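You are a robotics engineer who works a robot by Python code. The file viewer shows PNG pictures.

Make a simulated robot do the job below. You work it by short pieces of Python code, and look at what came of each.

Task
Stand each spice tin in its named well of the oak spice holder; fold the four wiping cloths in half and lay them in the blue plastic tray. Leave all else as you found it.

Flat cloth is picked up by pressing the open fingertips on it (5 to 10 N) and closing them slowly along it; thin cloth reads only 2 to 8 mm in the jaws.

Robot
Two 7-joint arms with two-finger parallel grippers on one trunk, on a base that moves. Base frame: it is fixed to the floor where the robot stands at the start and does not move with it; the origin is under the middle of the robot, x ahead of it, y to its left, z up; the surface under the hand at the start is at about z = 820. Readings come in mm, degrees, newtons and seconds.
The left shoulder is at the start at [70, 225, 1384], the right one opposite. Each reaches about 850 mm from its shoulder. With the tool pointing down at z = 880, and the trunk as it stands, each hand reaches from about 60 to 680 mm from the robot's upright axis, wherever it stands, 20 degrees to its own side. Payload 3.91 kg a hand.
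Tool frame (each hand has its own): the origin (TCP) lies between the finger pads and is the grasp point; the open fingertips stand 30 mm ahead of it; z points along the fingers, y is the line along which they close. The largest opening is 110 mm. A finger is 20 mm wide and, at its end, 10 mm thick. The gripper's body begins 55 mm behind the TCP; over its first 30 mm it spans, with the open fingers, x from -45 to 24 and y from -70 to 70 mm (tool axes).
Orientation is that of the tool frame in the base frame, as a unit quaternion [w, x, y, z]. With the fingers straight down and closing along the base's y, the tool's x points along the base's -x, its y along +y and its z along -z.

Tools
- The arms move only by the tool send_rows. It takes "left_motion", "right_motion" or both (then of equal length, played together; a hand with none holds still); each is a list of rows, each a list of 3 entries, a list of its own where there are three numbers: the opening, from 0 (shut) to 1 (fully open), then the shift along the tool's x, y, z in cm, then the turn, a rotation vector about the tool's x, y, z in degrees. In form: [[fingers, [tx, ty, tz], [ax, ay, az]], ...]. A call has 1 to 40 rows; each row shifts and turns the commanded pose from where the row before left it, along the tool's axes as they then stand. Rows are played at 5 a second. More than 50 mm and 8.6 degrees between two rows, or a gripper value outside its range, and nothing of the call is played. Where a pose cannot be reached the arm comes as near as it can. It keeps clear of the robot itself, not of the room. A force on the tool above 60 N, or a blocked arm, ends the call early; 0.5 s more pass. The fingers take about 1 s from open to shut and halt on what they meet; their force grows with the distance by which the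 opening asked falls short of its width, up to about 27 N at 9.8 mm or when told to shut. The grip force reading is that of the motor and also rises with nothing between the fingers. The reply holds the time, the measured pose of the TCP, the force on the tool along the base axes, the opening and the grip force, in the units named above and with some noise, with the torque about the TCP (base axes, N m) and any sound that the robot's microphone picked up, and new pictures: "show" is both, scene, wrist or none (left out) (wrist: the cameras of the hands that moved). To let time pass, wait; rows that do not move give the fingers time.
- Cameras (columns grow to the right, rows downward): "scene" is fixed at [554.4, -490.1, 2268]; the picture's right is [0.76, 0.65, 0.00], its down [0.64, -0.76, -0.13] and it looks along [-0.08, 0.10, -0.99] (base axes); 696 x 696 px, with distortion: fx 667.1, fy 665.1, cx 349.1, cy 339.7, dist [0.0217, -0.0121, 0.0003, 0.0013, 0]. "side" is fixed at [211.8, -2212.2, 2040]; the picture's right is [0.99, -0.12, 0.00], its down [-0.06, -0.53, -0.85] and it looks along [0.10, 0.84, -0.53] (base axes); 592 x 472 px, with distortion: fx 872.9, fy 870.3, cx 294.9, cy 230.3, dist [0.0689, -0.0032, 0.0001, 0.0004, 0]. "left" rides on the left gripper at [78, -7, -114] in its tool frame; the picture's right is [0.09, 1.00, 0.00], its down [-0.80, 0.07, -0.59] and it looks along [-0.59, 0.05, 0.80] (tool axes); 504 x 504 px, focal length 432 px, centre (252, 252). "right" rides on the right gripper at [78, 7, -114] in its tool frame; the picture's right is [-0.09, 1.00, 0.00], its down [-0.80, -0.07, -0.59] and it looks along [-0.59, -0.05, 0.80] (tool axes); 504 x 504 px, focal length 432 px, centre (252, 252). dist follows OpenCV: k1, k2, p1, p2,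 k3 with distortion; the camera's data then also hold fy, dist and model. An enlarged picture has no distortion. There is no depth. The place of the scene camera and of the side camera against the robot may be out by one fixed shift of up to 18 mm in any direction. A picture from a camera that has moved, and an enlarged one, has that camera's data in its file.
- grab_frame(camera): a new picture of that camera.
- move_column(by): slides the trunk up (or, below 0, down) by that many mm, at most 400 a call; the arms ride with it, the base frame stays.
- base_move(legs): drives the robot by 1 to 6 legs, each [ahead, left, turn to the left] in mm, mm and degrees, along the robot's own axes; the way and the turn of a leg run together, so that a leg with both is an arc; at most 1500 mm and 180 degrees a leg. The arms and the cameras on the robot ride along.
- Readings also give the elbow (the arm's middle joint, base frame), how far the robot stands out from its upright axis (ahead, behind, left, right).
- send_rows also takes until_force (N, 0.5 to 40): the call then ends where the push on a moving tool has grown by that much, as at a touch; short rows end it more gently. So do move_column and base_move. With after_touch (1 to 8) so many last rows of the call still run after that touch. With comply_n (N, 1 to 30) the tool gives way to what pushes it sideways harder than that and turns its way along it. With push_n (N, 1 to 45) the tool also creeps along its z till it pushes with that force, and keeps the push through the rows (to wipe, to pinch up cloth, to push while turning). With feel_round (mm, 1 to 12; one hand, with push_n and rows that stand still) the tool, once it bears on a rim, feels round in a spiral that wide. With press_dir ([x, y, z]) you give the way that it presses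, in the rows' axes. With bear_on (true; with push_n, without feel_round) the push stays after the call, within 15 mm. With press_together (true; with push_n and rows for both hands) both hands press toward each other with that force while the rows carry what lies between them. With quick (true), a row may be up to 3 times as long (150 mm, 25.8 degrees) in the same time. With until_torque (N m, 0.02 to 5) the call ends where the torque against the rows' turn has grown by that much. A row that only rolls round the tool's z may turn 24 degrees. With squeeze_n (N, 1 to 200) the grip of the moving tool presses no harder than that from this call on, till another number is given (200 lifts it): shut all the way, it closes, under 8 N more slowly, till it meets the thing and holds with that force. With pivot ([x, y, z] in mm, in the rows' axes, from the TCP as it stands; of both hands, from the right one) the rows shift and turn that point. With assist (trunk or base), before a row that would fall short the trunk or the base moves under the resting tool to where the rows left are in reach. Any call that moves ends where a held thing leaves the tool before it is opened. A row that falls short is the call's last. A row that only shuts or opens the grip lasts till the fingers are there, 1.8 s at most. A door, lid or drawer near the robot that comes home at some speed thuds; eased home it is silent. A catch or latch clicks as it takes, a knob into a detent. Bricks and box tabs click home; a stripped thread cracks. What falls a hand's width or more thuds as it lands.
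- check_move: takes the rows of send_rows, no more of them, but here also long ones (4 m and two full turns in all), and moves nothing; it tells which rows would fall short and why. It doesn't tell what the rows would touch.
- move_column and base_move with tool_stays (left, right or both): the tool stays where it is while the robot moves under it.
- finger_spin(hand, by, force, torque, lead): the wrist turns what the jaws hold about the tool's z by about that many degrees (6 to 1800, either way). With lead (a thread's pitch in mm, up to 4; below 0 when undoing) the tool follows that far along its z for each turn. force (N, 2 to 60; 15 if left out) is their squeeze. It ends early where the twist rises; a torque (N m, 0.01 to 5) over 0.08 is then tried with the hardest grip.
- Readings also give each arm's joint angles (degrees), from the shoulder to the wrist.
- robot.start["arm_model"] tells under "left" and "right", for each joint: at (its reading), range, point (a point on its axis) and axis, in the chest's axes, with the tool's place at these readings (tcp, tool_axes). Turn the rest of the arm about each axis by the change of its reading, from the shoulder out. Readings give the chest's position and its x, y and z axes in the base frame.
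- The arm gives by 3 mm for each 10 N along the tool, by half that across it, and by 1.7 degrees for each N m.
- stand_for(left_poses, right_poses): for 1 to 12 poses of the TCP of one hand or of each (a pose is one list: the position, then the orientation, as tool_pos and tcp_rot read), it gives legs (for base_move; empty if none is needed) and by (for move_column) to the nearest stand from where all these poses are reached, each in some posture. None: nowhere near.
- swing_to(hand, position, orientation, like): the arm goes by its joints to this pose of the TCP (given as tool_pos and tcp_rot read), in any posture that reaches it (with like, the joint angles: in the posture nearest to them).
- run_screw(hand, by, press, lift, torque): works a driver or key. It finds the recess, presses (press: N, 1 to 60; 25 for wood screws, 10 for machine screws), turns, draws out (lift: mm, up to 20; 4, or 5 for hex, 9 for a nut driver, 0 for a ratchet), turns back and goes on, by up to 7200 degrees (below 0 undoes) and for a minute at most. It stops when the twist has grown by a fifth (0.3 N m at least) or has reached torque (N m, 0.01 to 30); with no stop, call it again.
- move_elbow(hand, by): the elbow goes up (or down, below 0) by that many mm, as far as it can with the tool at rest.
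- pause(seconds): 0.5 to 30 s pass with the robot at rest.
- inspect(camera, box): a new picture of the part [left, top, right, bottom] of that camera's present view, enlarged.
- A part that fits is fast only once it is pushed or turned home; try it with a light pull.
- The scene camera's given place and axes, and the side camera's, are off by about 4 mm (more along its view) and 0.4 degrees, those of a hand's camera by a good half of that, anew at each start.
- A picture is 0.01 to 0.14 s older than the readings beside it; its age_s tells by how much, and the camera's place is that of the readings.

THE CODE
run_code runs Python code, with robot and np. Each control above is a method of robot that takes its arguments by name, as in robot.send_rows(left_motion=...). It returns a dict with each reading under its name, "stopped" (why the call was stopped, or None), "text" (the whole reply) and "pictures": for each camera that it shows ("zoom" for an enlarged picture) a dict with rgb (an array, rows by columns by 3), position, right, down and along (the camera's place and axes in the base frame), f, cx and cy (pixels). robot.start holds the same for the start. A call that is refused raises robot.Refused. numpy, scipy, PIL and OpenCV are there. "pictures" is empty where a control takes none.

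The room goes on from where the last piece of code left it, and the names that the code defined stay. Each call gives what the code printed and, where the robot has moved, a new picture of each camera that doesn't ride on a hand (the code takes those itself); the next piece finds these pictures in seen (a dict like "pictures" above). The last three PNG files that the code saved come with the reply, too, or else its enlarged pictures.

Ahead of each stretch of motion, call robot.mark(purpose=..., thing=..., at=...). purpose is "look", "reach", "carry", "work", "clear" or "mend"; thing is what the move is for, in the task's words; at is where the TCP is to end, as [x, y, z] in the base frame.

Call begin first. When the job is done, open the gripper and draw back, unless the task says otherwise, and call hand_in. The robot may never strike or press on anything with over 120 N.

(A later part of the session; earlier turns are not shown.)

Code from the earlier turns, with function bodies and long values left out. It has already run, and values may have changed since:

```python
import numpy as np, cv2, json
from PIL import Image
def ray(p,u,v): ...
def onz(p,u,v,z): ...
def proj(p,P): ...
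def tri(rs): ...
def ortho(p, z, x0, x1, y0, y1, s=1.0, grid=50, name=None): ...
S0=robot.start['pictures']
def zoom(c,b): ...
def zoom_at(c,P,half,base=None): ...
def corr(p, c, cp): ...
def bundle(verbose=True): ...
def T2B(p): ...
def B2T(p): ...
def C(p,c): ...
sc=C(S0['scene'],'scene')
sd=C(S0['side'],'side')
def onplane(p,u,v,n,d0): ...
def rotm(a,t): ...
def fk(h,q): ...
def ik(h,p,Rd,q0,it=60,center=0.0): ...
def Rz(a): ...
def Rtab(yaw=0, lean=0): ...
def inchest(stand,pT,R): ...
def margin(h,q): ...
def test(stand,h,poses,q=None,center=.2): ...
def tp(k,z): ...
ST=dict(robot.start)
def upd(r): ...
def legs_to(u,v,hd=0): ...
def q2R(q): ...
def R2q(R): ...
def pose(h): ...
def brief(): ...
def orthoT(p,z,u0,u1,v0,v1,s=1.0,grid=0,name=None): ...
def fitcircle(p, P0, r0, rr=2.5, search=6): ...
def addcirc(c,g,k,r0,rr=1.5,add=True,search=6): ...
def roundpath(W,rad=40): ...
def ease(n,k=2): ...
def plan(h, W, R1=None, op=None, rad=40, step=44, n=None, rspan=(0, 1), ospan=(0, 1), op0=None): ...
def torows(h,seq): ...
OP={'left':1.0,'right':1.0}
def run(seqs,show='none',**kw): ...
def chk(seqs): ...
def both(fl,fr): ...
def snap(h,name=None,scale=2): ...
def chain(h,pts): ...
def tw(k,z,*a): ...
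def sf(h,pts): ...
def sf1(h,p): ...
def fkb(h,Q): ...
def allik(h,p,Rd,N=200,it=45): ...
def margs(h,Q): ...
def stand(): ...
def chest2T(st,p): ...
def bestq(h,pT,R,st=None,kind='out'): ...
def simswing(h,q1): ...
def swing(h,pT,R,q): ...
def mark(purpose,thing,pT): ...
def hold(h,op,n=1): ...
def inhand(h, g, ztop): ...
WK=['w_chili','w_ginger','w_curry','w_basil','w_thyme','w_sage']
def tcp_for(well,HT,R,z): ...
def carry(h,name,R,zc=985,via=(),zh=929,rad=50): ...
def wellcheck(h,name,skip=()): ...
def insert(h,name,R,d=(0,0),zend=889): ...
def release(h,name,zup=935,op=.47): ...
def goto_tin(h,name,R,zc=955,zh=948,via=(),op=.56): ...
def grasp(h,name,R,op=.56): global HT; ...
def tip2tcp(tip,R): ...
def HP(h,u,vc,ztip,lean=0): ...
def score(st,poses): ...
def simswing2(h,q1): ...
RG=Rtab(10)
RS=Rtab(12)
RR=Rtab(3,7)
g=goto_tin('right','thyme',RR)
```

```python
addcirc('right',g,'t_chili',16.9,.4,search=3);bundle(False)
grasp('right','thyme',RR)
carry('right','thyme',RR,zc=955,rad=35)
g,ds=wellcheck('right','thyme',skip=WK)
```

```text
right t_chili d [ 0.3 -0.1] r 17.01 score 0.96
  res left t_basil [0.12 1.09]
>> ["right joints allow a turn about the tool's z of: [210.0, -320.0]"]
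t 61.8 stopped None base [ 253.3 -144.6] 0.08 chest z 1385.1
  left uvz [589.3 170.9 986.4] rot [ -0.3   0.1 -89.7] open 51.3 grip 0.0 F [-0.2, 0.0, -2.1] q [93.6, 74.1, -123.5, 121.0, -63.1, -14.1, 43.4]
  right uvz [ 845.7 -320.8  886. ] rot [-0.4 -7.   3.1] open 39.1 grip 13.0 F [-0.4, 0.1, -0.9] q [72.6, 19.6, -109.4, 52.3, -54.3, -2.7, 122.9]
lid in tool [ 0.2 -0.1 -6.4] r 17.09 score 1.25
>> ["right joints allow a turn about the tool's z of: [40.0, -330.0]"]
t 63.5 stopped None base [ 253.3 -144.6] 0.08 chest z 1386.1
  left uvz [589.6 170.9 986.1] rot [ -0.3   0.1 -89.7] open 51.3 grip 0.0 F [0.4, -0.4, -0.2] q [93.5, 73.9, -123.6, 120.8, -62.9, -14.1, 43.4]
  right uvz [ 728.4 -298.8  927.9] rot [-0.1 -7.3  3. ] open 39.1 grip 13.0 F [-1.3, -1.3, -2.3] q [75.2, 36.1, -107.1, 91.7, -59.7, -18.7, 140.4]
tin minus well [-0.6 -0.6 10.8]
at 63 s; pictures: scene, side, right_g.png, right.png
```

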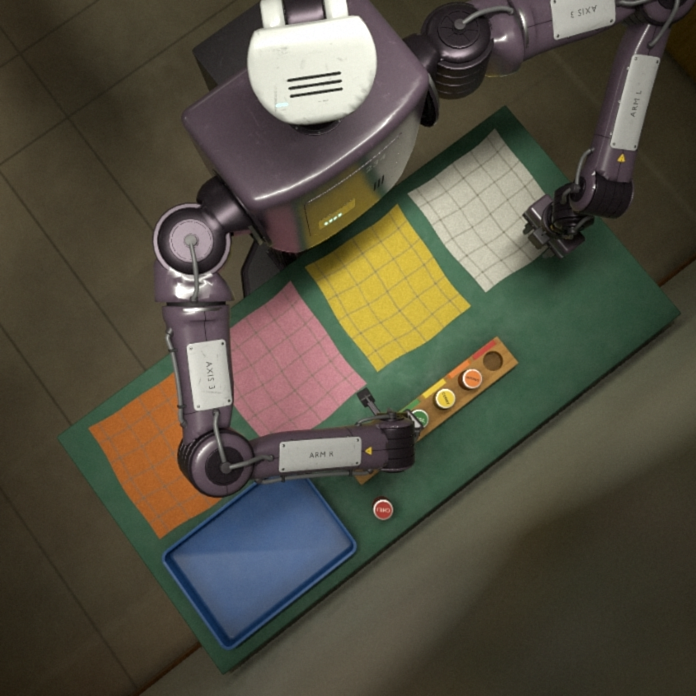

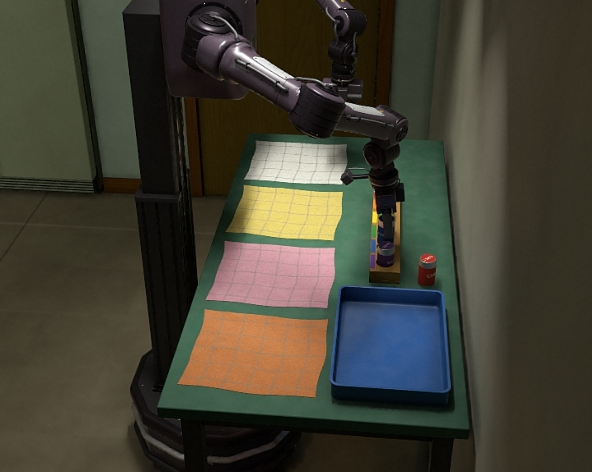

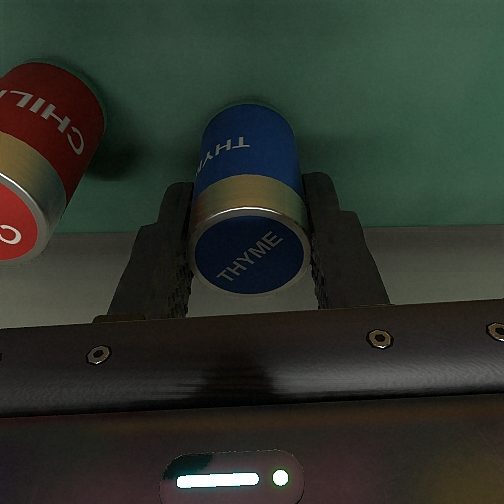

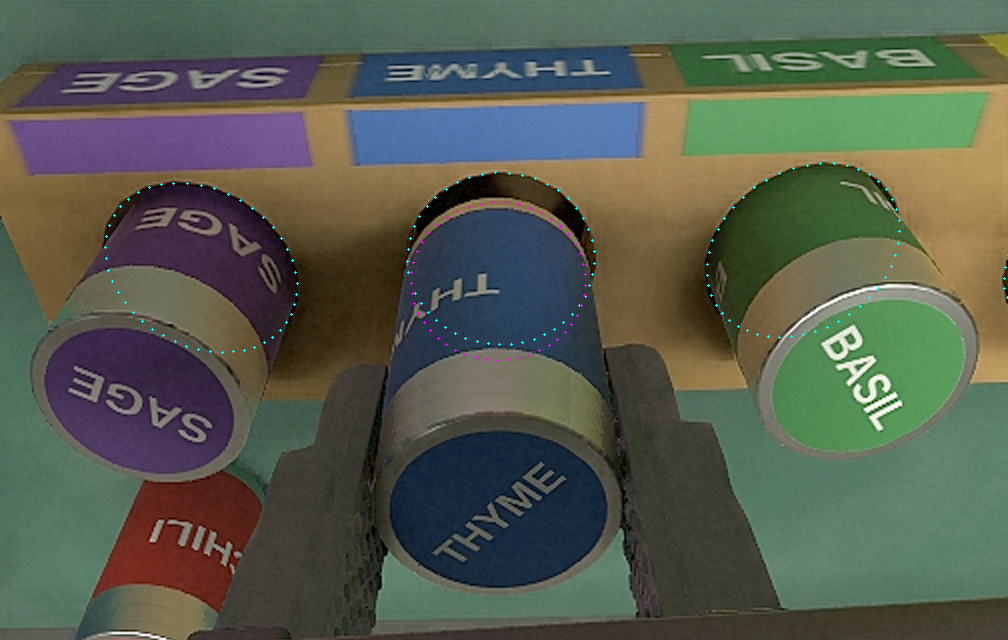

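```python
r=insert('right','thyme',RR,(-0.1,0.4),zend=890)
assert ST['right_tool_pos'][2]<899
release('right','thyme',op=.45)
RC=Rtab(8,7)
g=goto_tin('right','chili',RC,zc=962,zh=950)
chain('right',[tw('t_chili',886,8,7),tw('t_chili',985,8,7),tw('w_chili',985,8,7),tw('w_chili',889,8,7)])
```

```text
>> ["right joints allow a turn about the tool's z of: [40.0, -330.0]", "stopped in row 8 (right hand): the force on the tool changed by as much as was asked; the commanded pose now lies on the row's line, as far along as the tool got"]
t 65.8 stopped stopped in row 8 (right hand): the force on the tool changed by as much as was asked; the commanded pose now lies on the row's line, as far along as the tool got base [ 253.3 -144.6] 0.08 chest z 1386.0
  left uvz [589.5 170.8 986.3] rot [ -0.3   0.1 -89.7] open 51.3 grip 0.1 F [0.7, 0.2, 0.6] q [93.5, 73.9, -123.5, 120.8, -62.9, -14.1, 43.4]
  right uvz [ 729.2 -297.   893.9] rot [-0.5 -7.   3.1] open 39.1 grip 13.1 F [-2.1, -0.3, -0.9] q [71.4, 33.3, -107.9, 86.1, -56.2, -19.4, 137.5]
>> ["right joints allow a turn about the tool's z of: [40.0, -330.0]"]
>> ["right joints allow a turn about the tool's z of: [70.0, -310.0]"]
t 68.4 stopped None base [ 253.3 -144.6] 0.08 chest z 1386.3
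  left uvz [588.9 170.5 986.6] rot [ -0.1  -0.  -89.7] open 51.3 grip 0.0 F [1.1, 0.5, -0.8] q [93.5, 74.0, -123.6, 120.9, -62.9, -14.2, 43.3]
  right uvz [ 824.7 -401.4  949.8] rot [-0.4 -7.2  7.6] open 62.2 grip 0.0 F [0.0, -0.6, 0.1] q [79.2, 38.1, -106.6, 70.9, -59.0, -4.6, 116.2]
right t_chili d [0.5 0.5] r 17.0 score 1.2
  res left t_basil [0.12 1.12]
chili [ 825.8 -399.3  892.5]
right [[826, -399, 886, 8, 7], [826, -399, 985, 8, 7], [728, -26, 985, 8, 7], [728, -26, 889, 8, 7]]
every row is in reach
at 68 s; pictures: scene, side, right.png
```

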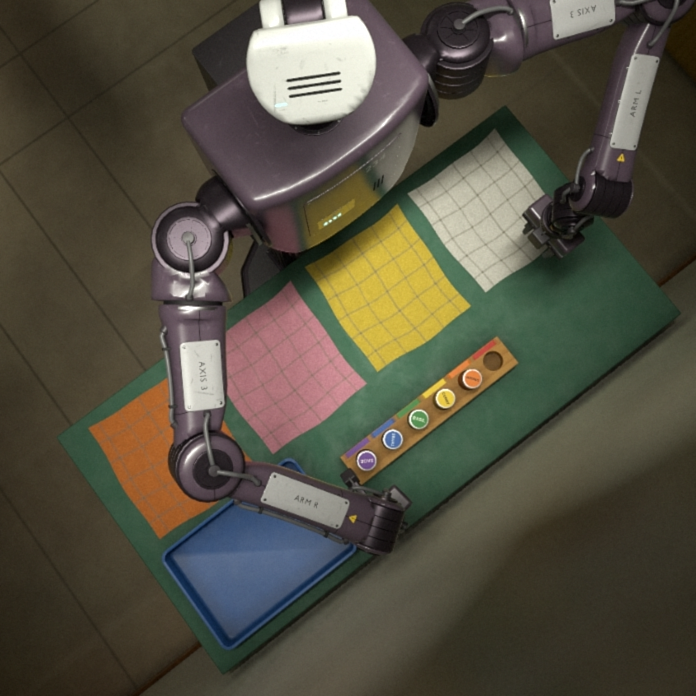

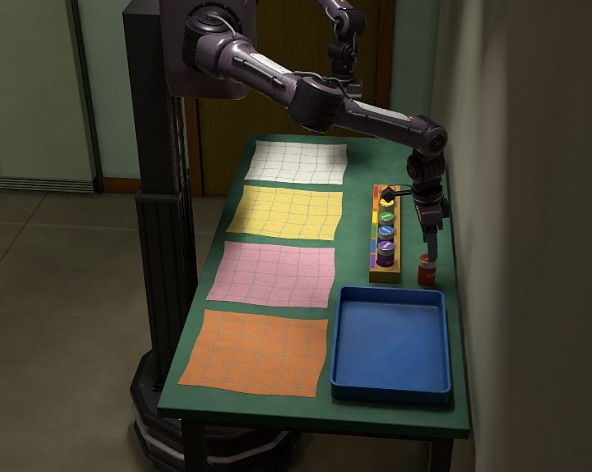

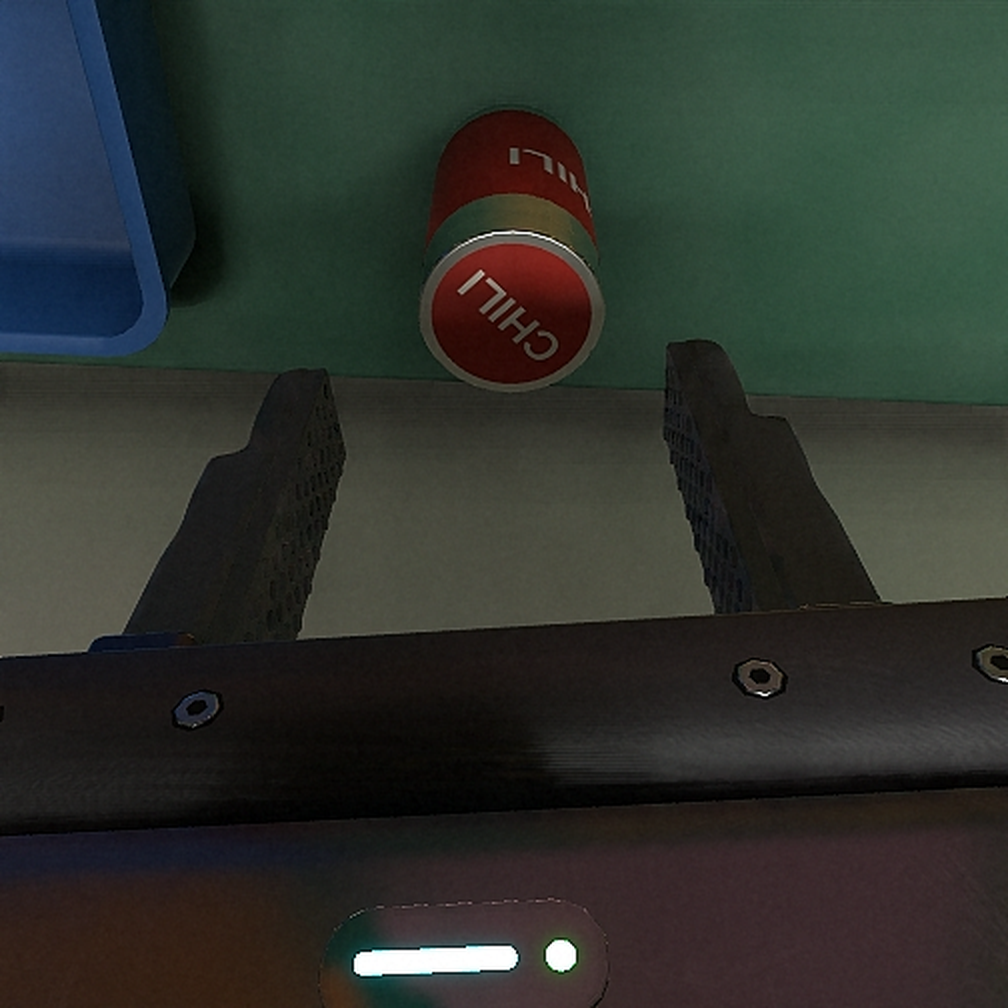

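```python
grasp('right','chili',RC)
carry('right','chili',RC,zc=992,rad=45)
g,ds=wellcheck('right','chili',skip=WK)
```

```text
>> ["right joints allow a turn about the tool's z of: [240.0, -310.0]"]
t 71.3 stopped None base [ 253.3 -144.6] 0.08 chest z 1386.3
  left uvz [589.2 170.5 986.6] rot [ -0.1  -0.  -89.7] open 51.3 grip 0.1 F [0.9, 0.4, -0.7] q [93.5, 73.9, -123.6, 120.9, -62.9, -14.1, 43.3]
  right uvz [ 827.1 -399.   885.3] rot [-0.4 -6.6  8. ] open 39.4 grip 13.7 F [-0.9, -1.0, -1.9] q [71.8, 31.8, -107.5, 59.4, -52.9, -3.6, 111.8]
lid in tool [-0.  -0.  -7.2] r 17.08 score 1.25
>> ["right joints allow a turn about the tool's z of: [70.0, -110.0]"]
t 75.0 stopped None base [ 253.3 -144.6] 0.08 chest z 1386.1
  left uvz [589.3 171.1 986.4] rot [ -0.1  -0.  -89.7] open 51.3 grip 0.1 F [-0.4, 1.1, 0.0] q [93.5, 73.7, -123.5, 120.9, -63.0, -14.2, 43.7]
  right uvz [728.4 -26.6 928.7] rot [-0.3 -7.1  8. ] open 39.1 grip 13.5 F [-0.5, -0.9, -1.8] q [71.8, -13.1, -105.4, 52.3, -67.1, -13.9, 148.0]
tin minus well [-0.6 -0.5 12.2]
at 75 s; pictures: scene, side, right_g.png, right.png
```

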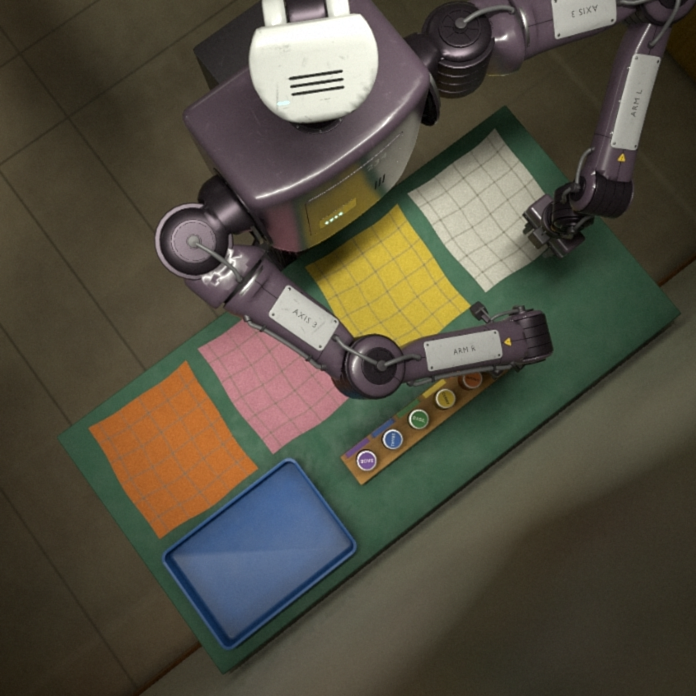

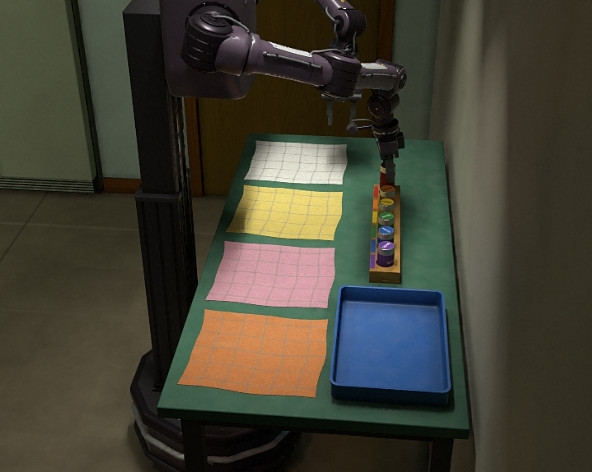

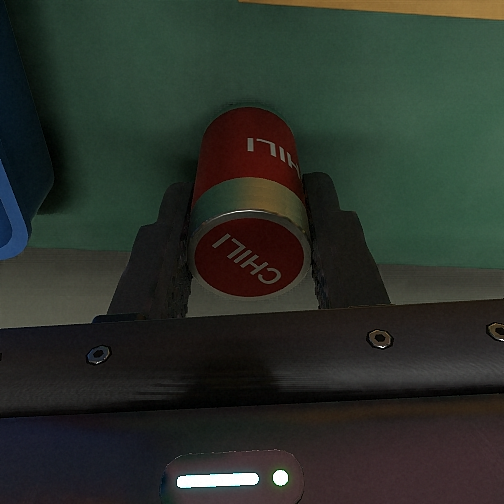

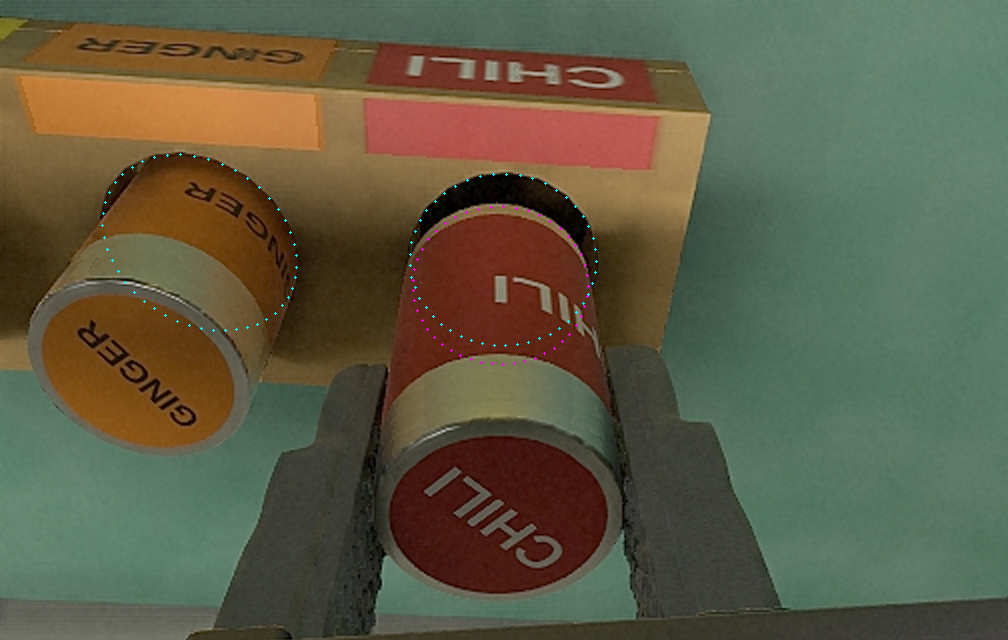

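```python
r=insert('right','chili',RC,(-0.3,0.5),zend=889)
assert ST['right_tool_pos'][2]<898
release('right','chili',op=.47)
ZW=zoom('scene',[395,115,585,305]);ZP=zoom('scene',[190,270,380,460]);ZO=zoom('scene',[78,355,268,545]);ZY=zoom('scene',[295,195,485,385])
a=orthoT(C(ZO,'scene'),820,290,630,-840,-510,s=2,grid=50);b=orthoT(C(ZP,'scene'),820,290,630,-550,-220,s=2,grid=50)
Image.fromarray(np.hstack([b,a])).save('a.png')
orthoT(C(S0['scene'],'scene'),820,290,630,-260,360,s=2,grid=50,name='b.png');
```

```text
>> ["right joints allow a turn about the tool's z of: [80.0, -70.0]", "stopped in row 8 (right hand): the force on the tool changed by as much as was asked; the commanded pose now lies on the row's line, as far along as the tool got"]
t 77.4 stopped stopped in row 8 (right hand): the force on the tool changed by as much as was asked; the commanded pose now lies on the row's line, as far along as the tool got base [ 253.3 -144.6] 0.08 chest z 1386.0
  left uvz [589.3 171.2 986.2] rot [ -0.3   0.1 -89.7] open 51.3 grip 0.2 F [-0.6, 1.6, -0.4] q [93.5, 73.6, -123.5, 120.9, -63.0, -14.1, 43.7]
  right uvz [728.2 -26.3 893.3] rot [-0.7 -7.2  8.1] open 39.1 grip 12.9 F [-0.7, -0.7, -1.4] q [67.5, -15.8, -107.9, 45.0, -63.3, -14.1, 144.1]
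>> ["right joints allow a turn about the tool's z of: [80.0, -70.0]"]
at 78 s; pictures: scene, side, a.png, b.png
```

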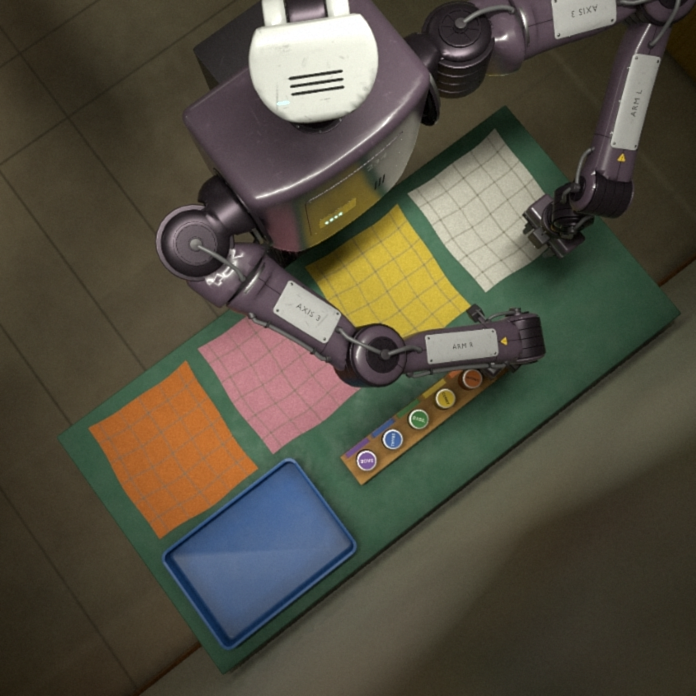

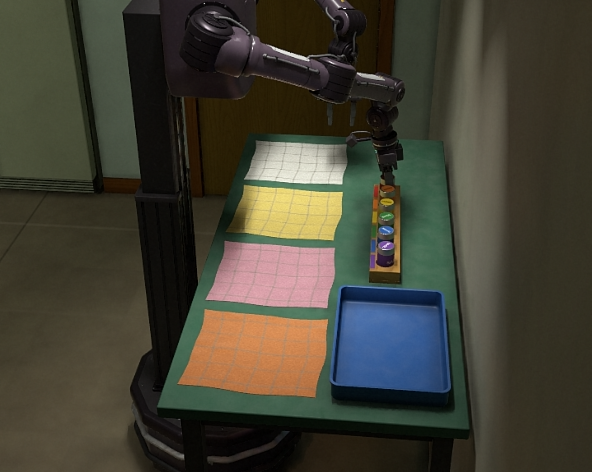

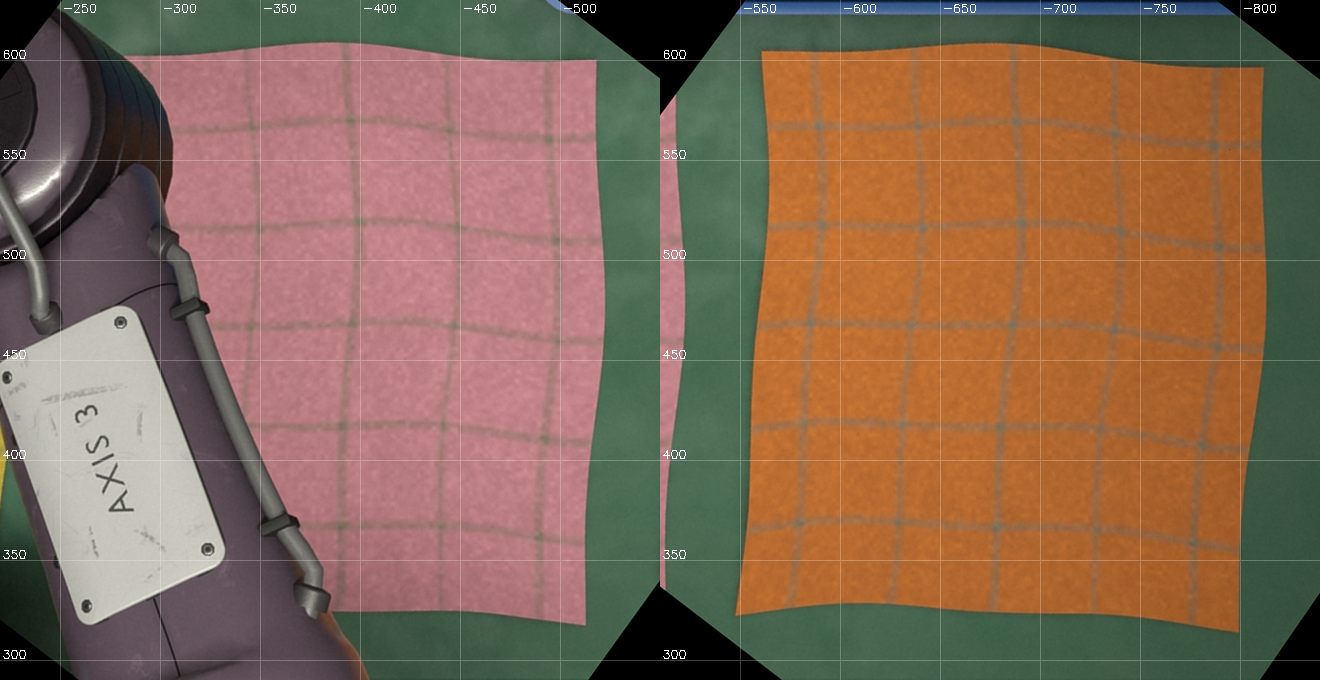

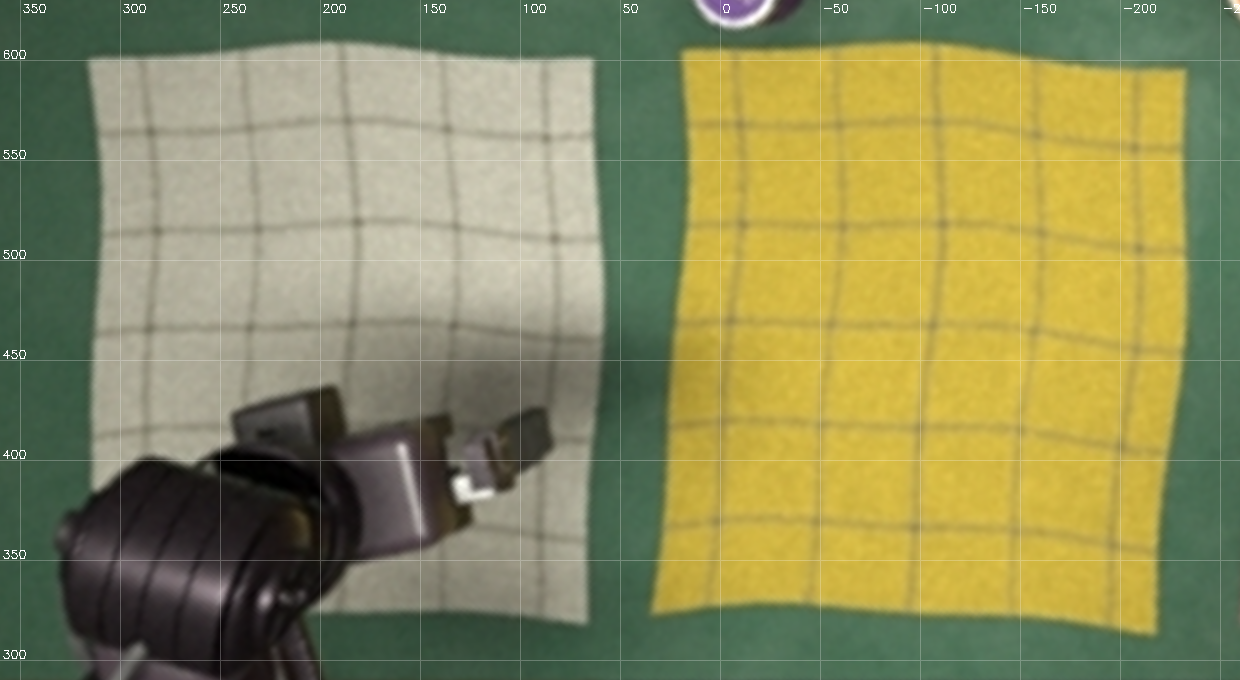

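```python
PIN={'yellow':{'left':(467.5,-14),'right':(456.5,-194)},'white':{'left':(465.5,275),'right':(461.5,95)},'pink':{'left':(466,-307),'right':(460,-487)},'orange':{'left':(468,-595),'right':(457,-775)}}
def RCl(h,lean=0,yaw=0): return Rtab((-90 if h=='left' else 90)+yaw,lean)
def plan2(Ws,Rs,**kw):
    kws={h:{k:(v[h] if isinstance(v,dict) else v) for k,v in kw.items()} for h in Ws}
    n=max(len(plan(h,Ws[h],Rs[h],**kws[h])) for h in Ws)
    return {h:plan(h,Ws[h],Rs[h],n=n,**kws[h]) for h in Ws}
b0=np.array(stand()[:2]);b1=np.array([160,-104.]);sh=b0-b1
OPN=.42
W={h:[list(np.array(PIN['yellow'][h])+sh)+[915]] for h in('left','right')}
p=B2T(pose('right')[0]);W['right']=[[p[0]-3,p[1],965],[610,-170,960]]+W['right']
s=plan2(W,{h:RCl(h,0,-3) for h in W},op=OPN,rad={'left':30,'right':[25,60]},rspan=(.15,1),ospan=(.3,.8))
print(len(s['left']));chk(s)
for a,b in zip(s['left'],s['right']): print(B2T(a[1]).round(),B2T(b[1]).round(),round(np.linalg.norm((a[1]-b[1])[:2])))
```

```text
13
every row is in reach
[588. 163. 984.] [727. -26. 905.] 235
[586. 147. 979.] [726. -26. 929.] 223
[584. 128. 973.] [721. -30. 958.] 209
[581. 108. 966.] [703. -53. 964.] 201
[579.  88. 960.] [685. -76. 963.] 195
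[576.  68. 954.] [ 666. -100.  962.] 190
[574.  48. 948.] [ 647. -123.  962.] 187
[571.  29. 941.] [ 628. -147.  959.] 184
[569.   9. 935.] [ 609. -169.  953.] 182
[566. -11. 929.] [ 590. -191.  944.] 181
[564. -31. 923.] [ 572. -211.  931.] 180
[562. -47. 918.] [ 557. -227.  920.] 180
[561. -55. 915.] [ 550. -235.  915.] 180
at 78 s; pictures: scene, side
```

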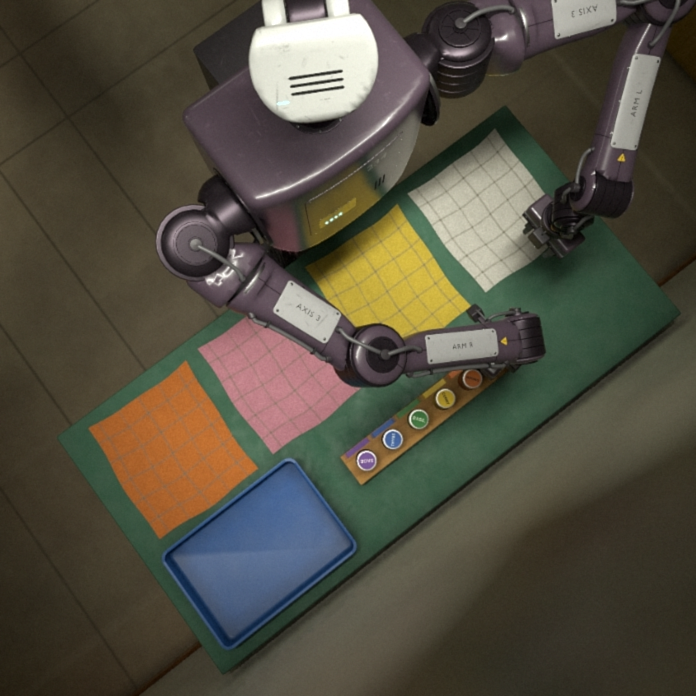

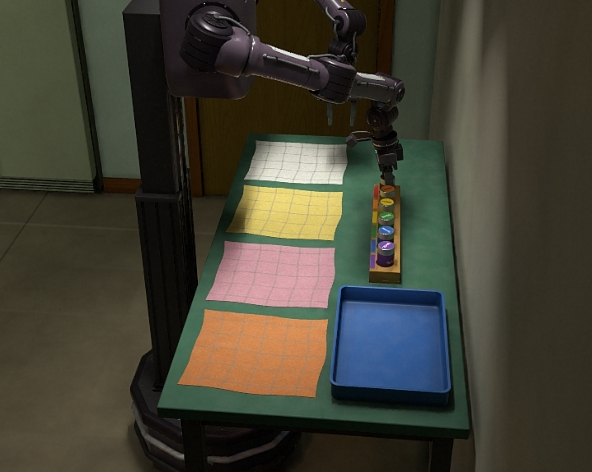

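```python
mark('reach','yellow wiping cloth',[462,-104,851])
run(s,squeeze_n=200);brief()
r=upd(robot.base_move(legs=legs_to(160,-104)));brief()
gl=snap('left');gr=snap('right')
Image.fromarray(np.hstack([gl['rgb'],gr['rgb']])).save('a.png')
Image.fromarray(np.hstack([orthoT(C(gl,'left'),820.5,380,550,-240,40,s=2.5,grid=20),orthoT(C(gr,'right'),820.5,380,550,-240,40,s=2.5,grid=20)])).save('b.png')
```

```text
>> ["left joints allow a turn about the tool's z of: [260.0, -100.0]", "right joints allow a turn about the tool's z of: [90.0, -270.0]"]
t 81.8 stopped None base [ 253.3 -144.6] 0.08 chest z 1386.5
  left uvz [560.4 -56.  914.8] rot [  0.1   0.1 -92.9] open 45.2 grip 0.1 F [-1.7, 0.4, 0.2] q [75.4, 26.5, -118.1, 110.9, -61.5, -24.5, 78.5]
  right uvz [ 550.6 -235.3  915.1] rot [-0.   0.3 87. ] open 45.2 grip 0.1 F [-0.5, -1.1, -0.8] q [79.2, 25.4, -123.5, 113.3, -57.7, -23.4, 87.3]
t 83.6 stopped None base [ 158.5 -101.4] -0.12 chest z 1386.5
  left uvz [465.6 -16.2 915.1] rot [  0.3   0.  -93. ] open 45.2 grip 0.0 F [-0.4, 1.7, 0.9] q [75.4, 26.5, -118.1, 110.8, -61.4, -24.4, 78.4]
  right uvz [ 455.8 -195.2  915.4] rot [-0.   0.3 86.8] open 45.2 grip 0.1 F [-1.2, -0.6, -0.7] q [79.2, 25.3, -123.5, 113.1, -57.7, -23.3, 87.2]
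at 84 s; pictures: scene, side, a.png, b.png
```

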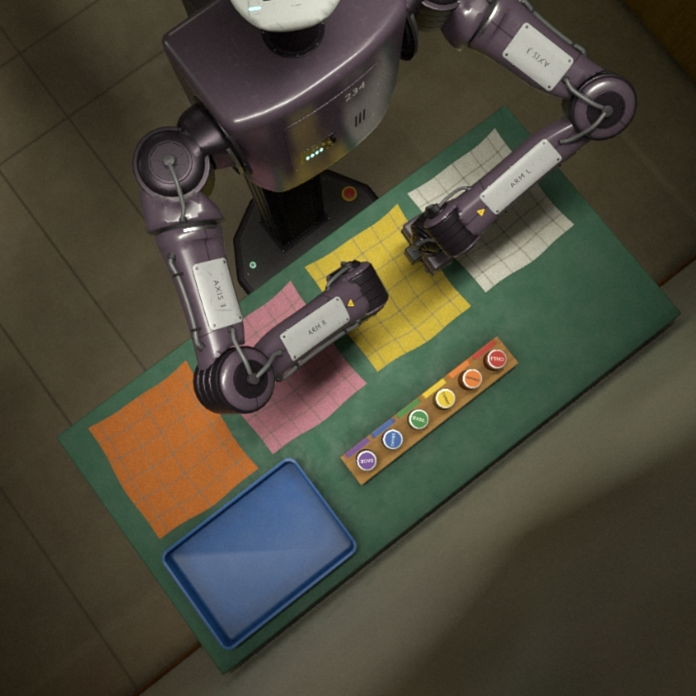

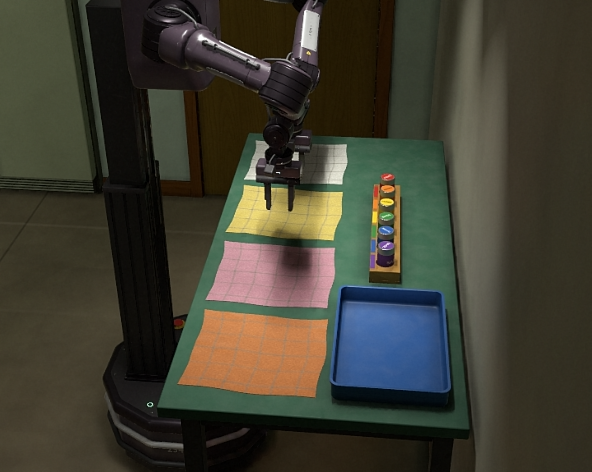

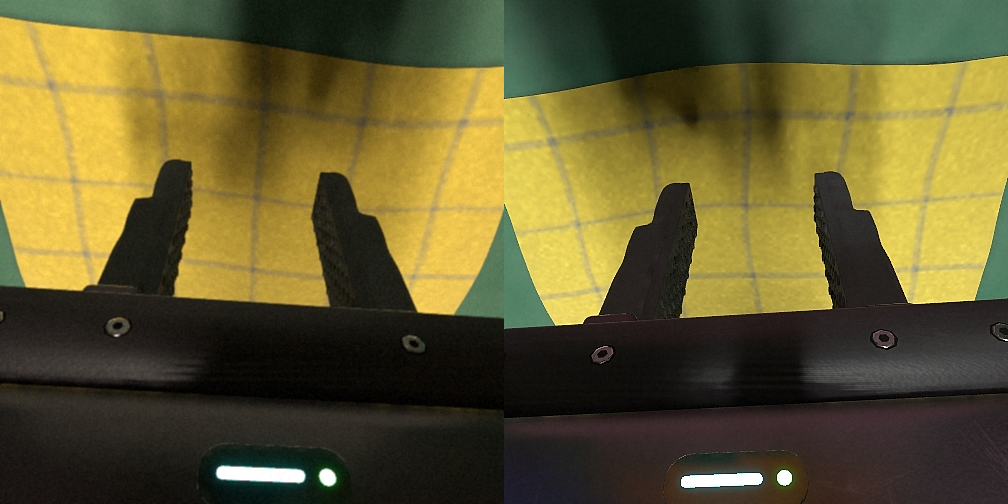

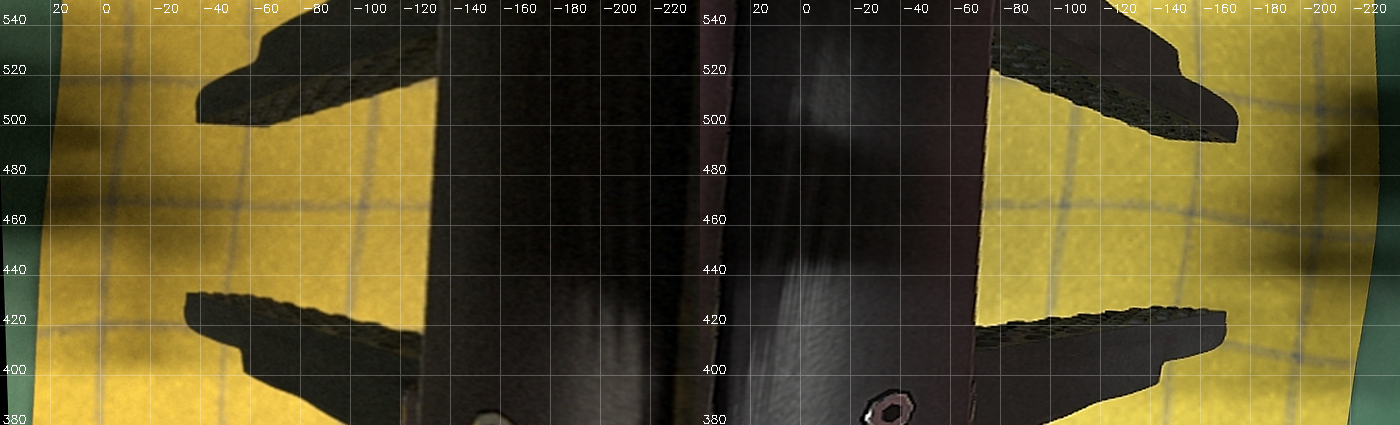

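```python
PIN['yellow']={'left':(466,-14),'right':(457,-194)}
HS=('left','right')
def down(name,yaw):
    s=plan2({h:[list(PIN[name][h])+[854]] for h in HS},{h:RCl(h,0,yaw) for h in HS},op=OPN,step=28)
    run(s);brief()
def pinch(name,push=7,nclose=8):
    mark('work',name+' wiping cloth',list((np.array(PIN[name]['left'])+PIN[name]['right'])/2)+[851])
    ops=[OPN]*3+list(np.linspace(OPN,0,nclose+1)[1:])
    z=lambda:[[float(round(o,3)),[0,0,0],[0,0,0]] for o in ops]
    r=upd(robot.send_rows(left_motion=z(),right_motion=z(),push_n=push,show='none'));OP['left']=OP['right']=0.
    print([l for l in r['text'].split('\n') if not any(l.startswith(k) for k in('clock','left_','right_','trunk travel','robot x','stands out','chest'))]);brief()
def views(P,half=70,sc_half=90):
    gl=snap('left');gr=snap('right')
    Image.fromarray(np.hstack([cv2.resize(g['rgb'][:340],None,fx=1.5,fy=1.5,interpolation=cv2.INTER_CUBIC) for g in(gl,gr)])).save('a.png')
    z=zoom_at('side',T2B(P),half,sd);z2=zoom_at('scene',T2B(P),sc_half,sc)
    Image.fromarray(np.hstack([cv2.resize(z['rgb'],(696,696),interpolation=cv2.INTER_CUBIC),z2['rgb']])).save('b.png')
    return gl,gr,z,z2
down('yellow',-3)
pinch('yellow')
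V=views([461,-104,850])
```

```text
>> ["left joints allow a turn about the tool's z of: [260.0, -310.0]", "right joints allow a turn about the tool's z of: [300.0, -260.0]"]
t 84.8 stopped None base [ 158.7 -101.4] -0.12 chest z 1386.5
  left uvz [466.9 -15.  853.6] rot [  0.1   0.1 -93.2] open 45.2 grip 0.0 F [0.5, -1.4, 0.2] q [68.4, 24.2, -121.2, 100.9, -53.4, -26.7, 70.4]
  right uvz [ 457.8 -194.8  853.7] rot [-0.   0.3 86.8] open 45.2 grip 0.0 F [0.1, -1.1, 0.5] q [71.6, 22.5, -126.2, 102.6, -50.4, -25.5, 79.8]
["left joints allow a turn about the tool's z of: [260.0, -310.0]", "right joints allow a turn about the tool's z of: [300.0, -260.0]"]
t 88.1 stopped None base [ 158.7 -101.4] -0.12 chest z 1386.6
  left uvz [467.  -15.2 851.4] rot [ -0.   -0.  -93.2] open 2.4 grip 22.5 F [0.0, 0.8, 9.9] q [68.1, 24.4, -121.1, 100.4, -52.8, -26.6, 69.6]
  right uvz [ 457.7 -193.8  851.5] rot [ 0.4  0.2 86.8] open 2.4 grip 19.8 F [-0.4, -1.4, 5.1] q [71.2, 22.4, -126.0, 102.0, -50.0, -25.2, 79.1]
at 88 s; pictures: scene, side, a.png, b.png
```

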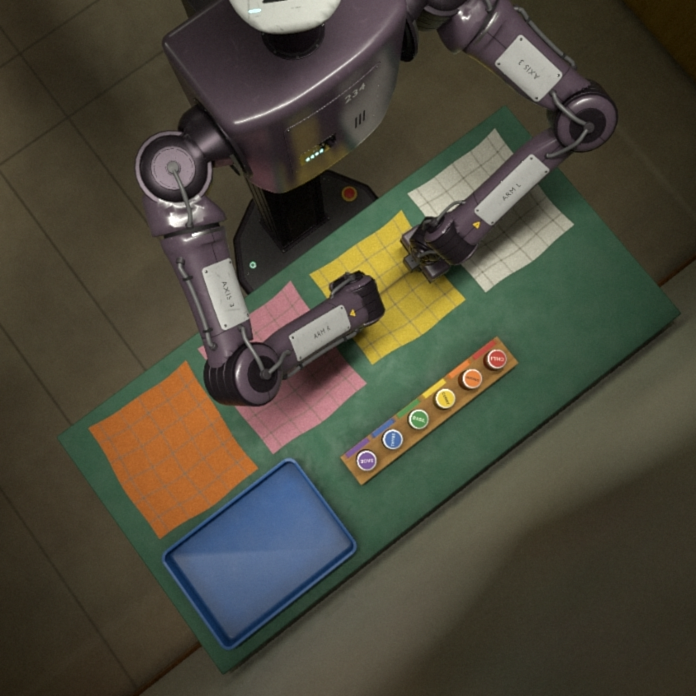

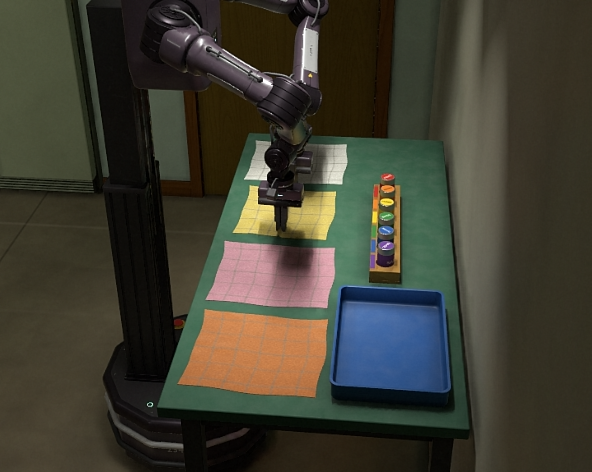

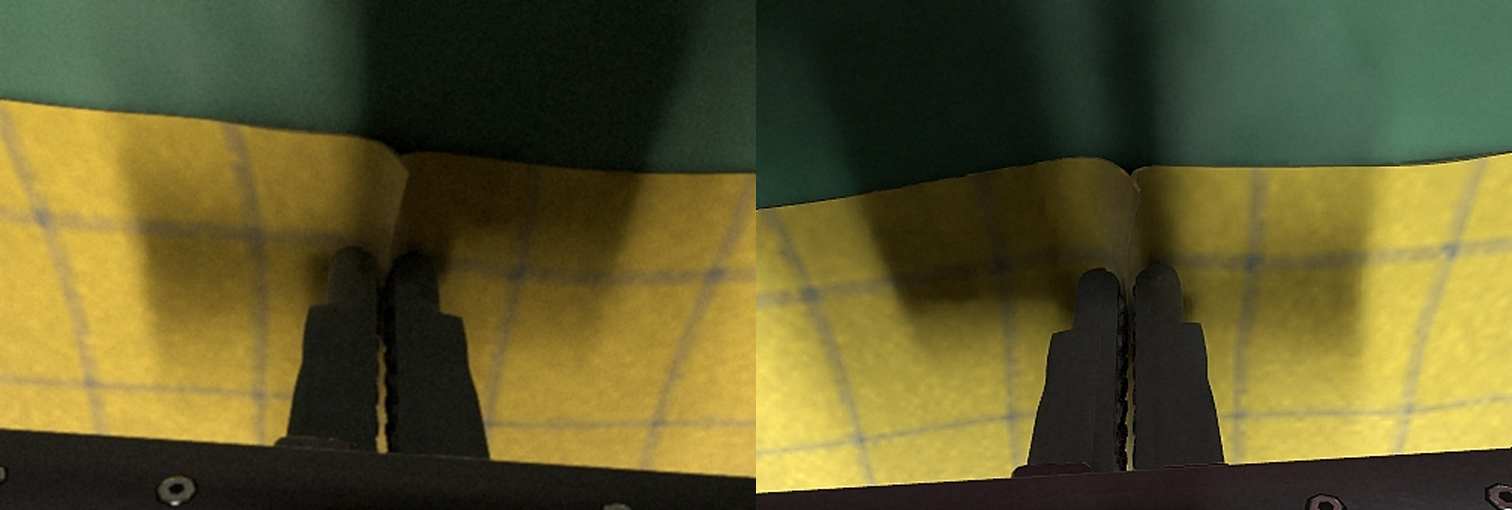

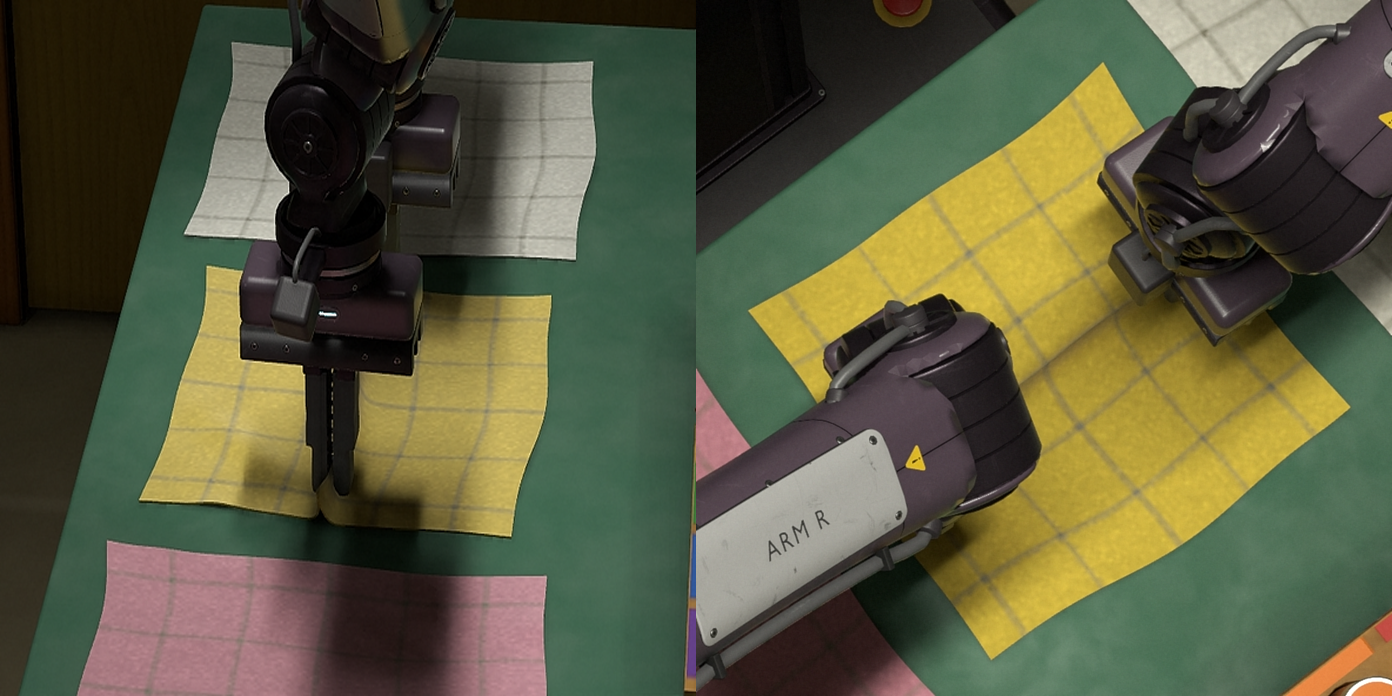

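```python
z2=C(V[3],'scene')
for n,(u,v) in{'nl':(1103,62),'nr':(749,311),'fl':(1351,407),'fr':(991,659)}.items(): print(n,B2T(onz(z2,u-696,v,820.5)).round(1))
def lift(name,ztcp=1035,du=0):
    P={h:B2T(pose(h)[0]) for h in HS}
    mark('work',name+' wiping cloth',list((P['left']+P['right'])[:2]/2+[du,0])+[ztcp])
    s=plan2({h:[[P[h][0],P[h][1],ztcp-40],[P[h][0]+du,P[h][1],ztcp]] for h in HS},{h:pose(h)[1] for h in HS},op=0,step=24)
    chk(s);run(s);brief()
lift('yellow')
V=views([461,-104,940])
```

```text
nl [341.6  32.5 820.5]
nr [ 334.3 -219.3  820.5]
fl [587.8  19.4 820.5]
fr [ 576.9 -231.7  820.5]
every row is in reach
>> ["left joints allow a turn about the tool's z of: [270.0, -80.0]", "right joints allow a turn about the tool's z of: [70.0, -280.0]"]
t 90.5 stopped None base [ 158.7 -101.4] -0.12 chest z 1384.8
  left uvz [ 467.1  -14.8 1032.8] rot [ -0.1  -0.1 -93.2] open 2.4 grip 22.0 F [-0.9, -2.1, -0.8] q [94.2, 29.2, -113.9, 127.3, -70.1, -10.2, 92.5]
  right uvz [ 456.5 -195.  1032.5] rot [ 0.4  0.2 86.8] open 2.4 grip 19.3 F [-0.8, 1.1, -1.0] q [91.5, 30.3, -111.7, 128.8, -72.4, -11.9, 99.5]
at 92 s; pictures: scene, side, a.png, b.png
```

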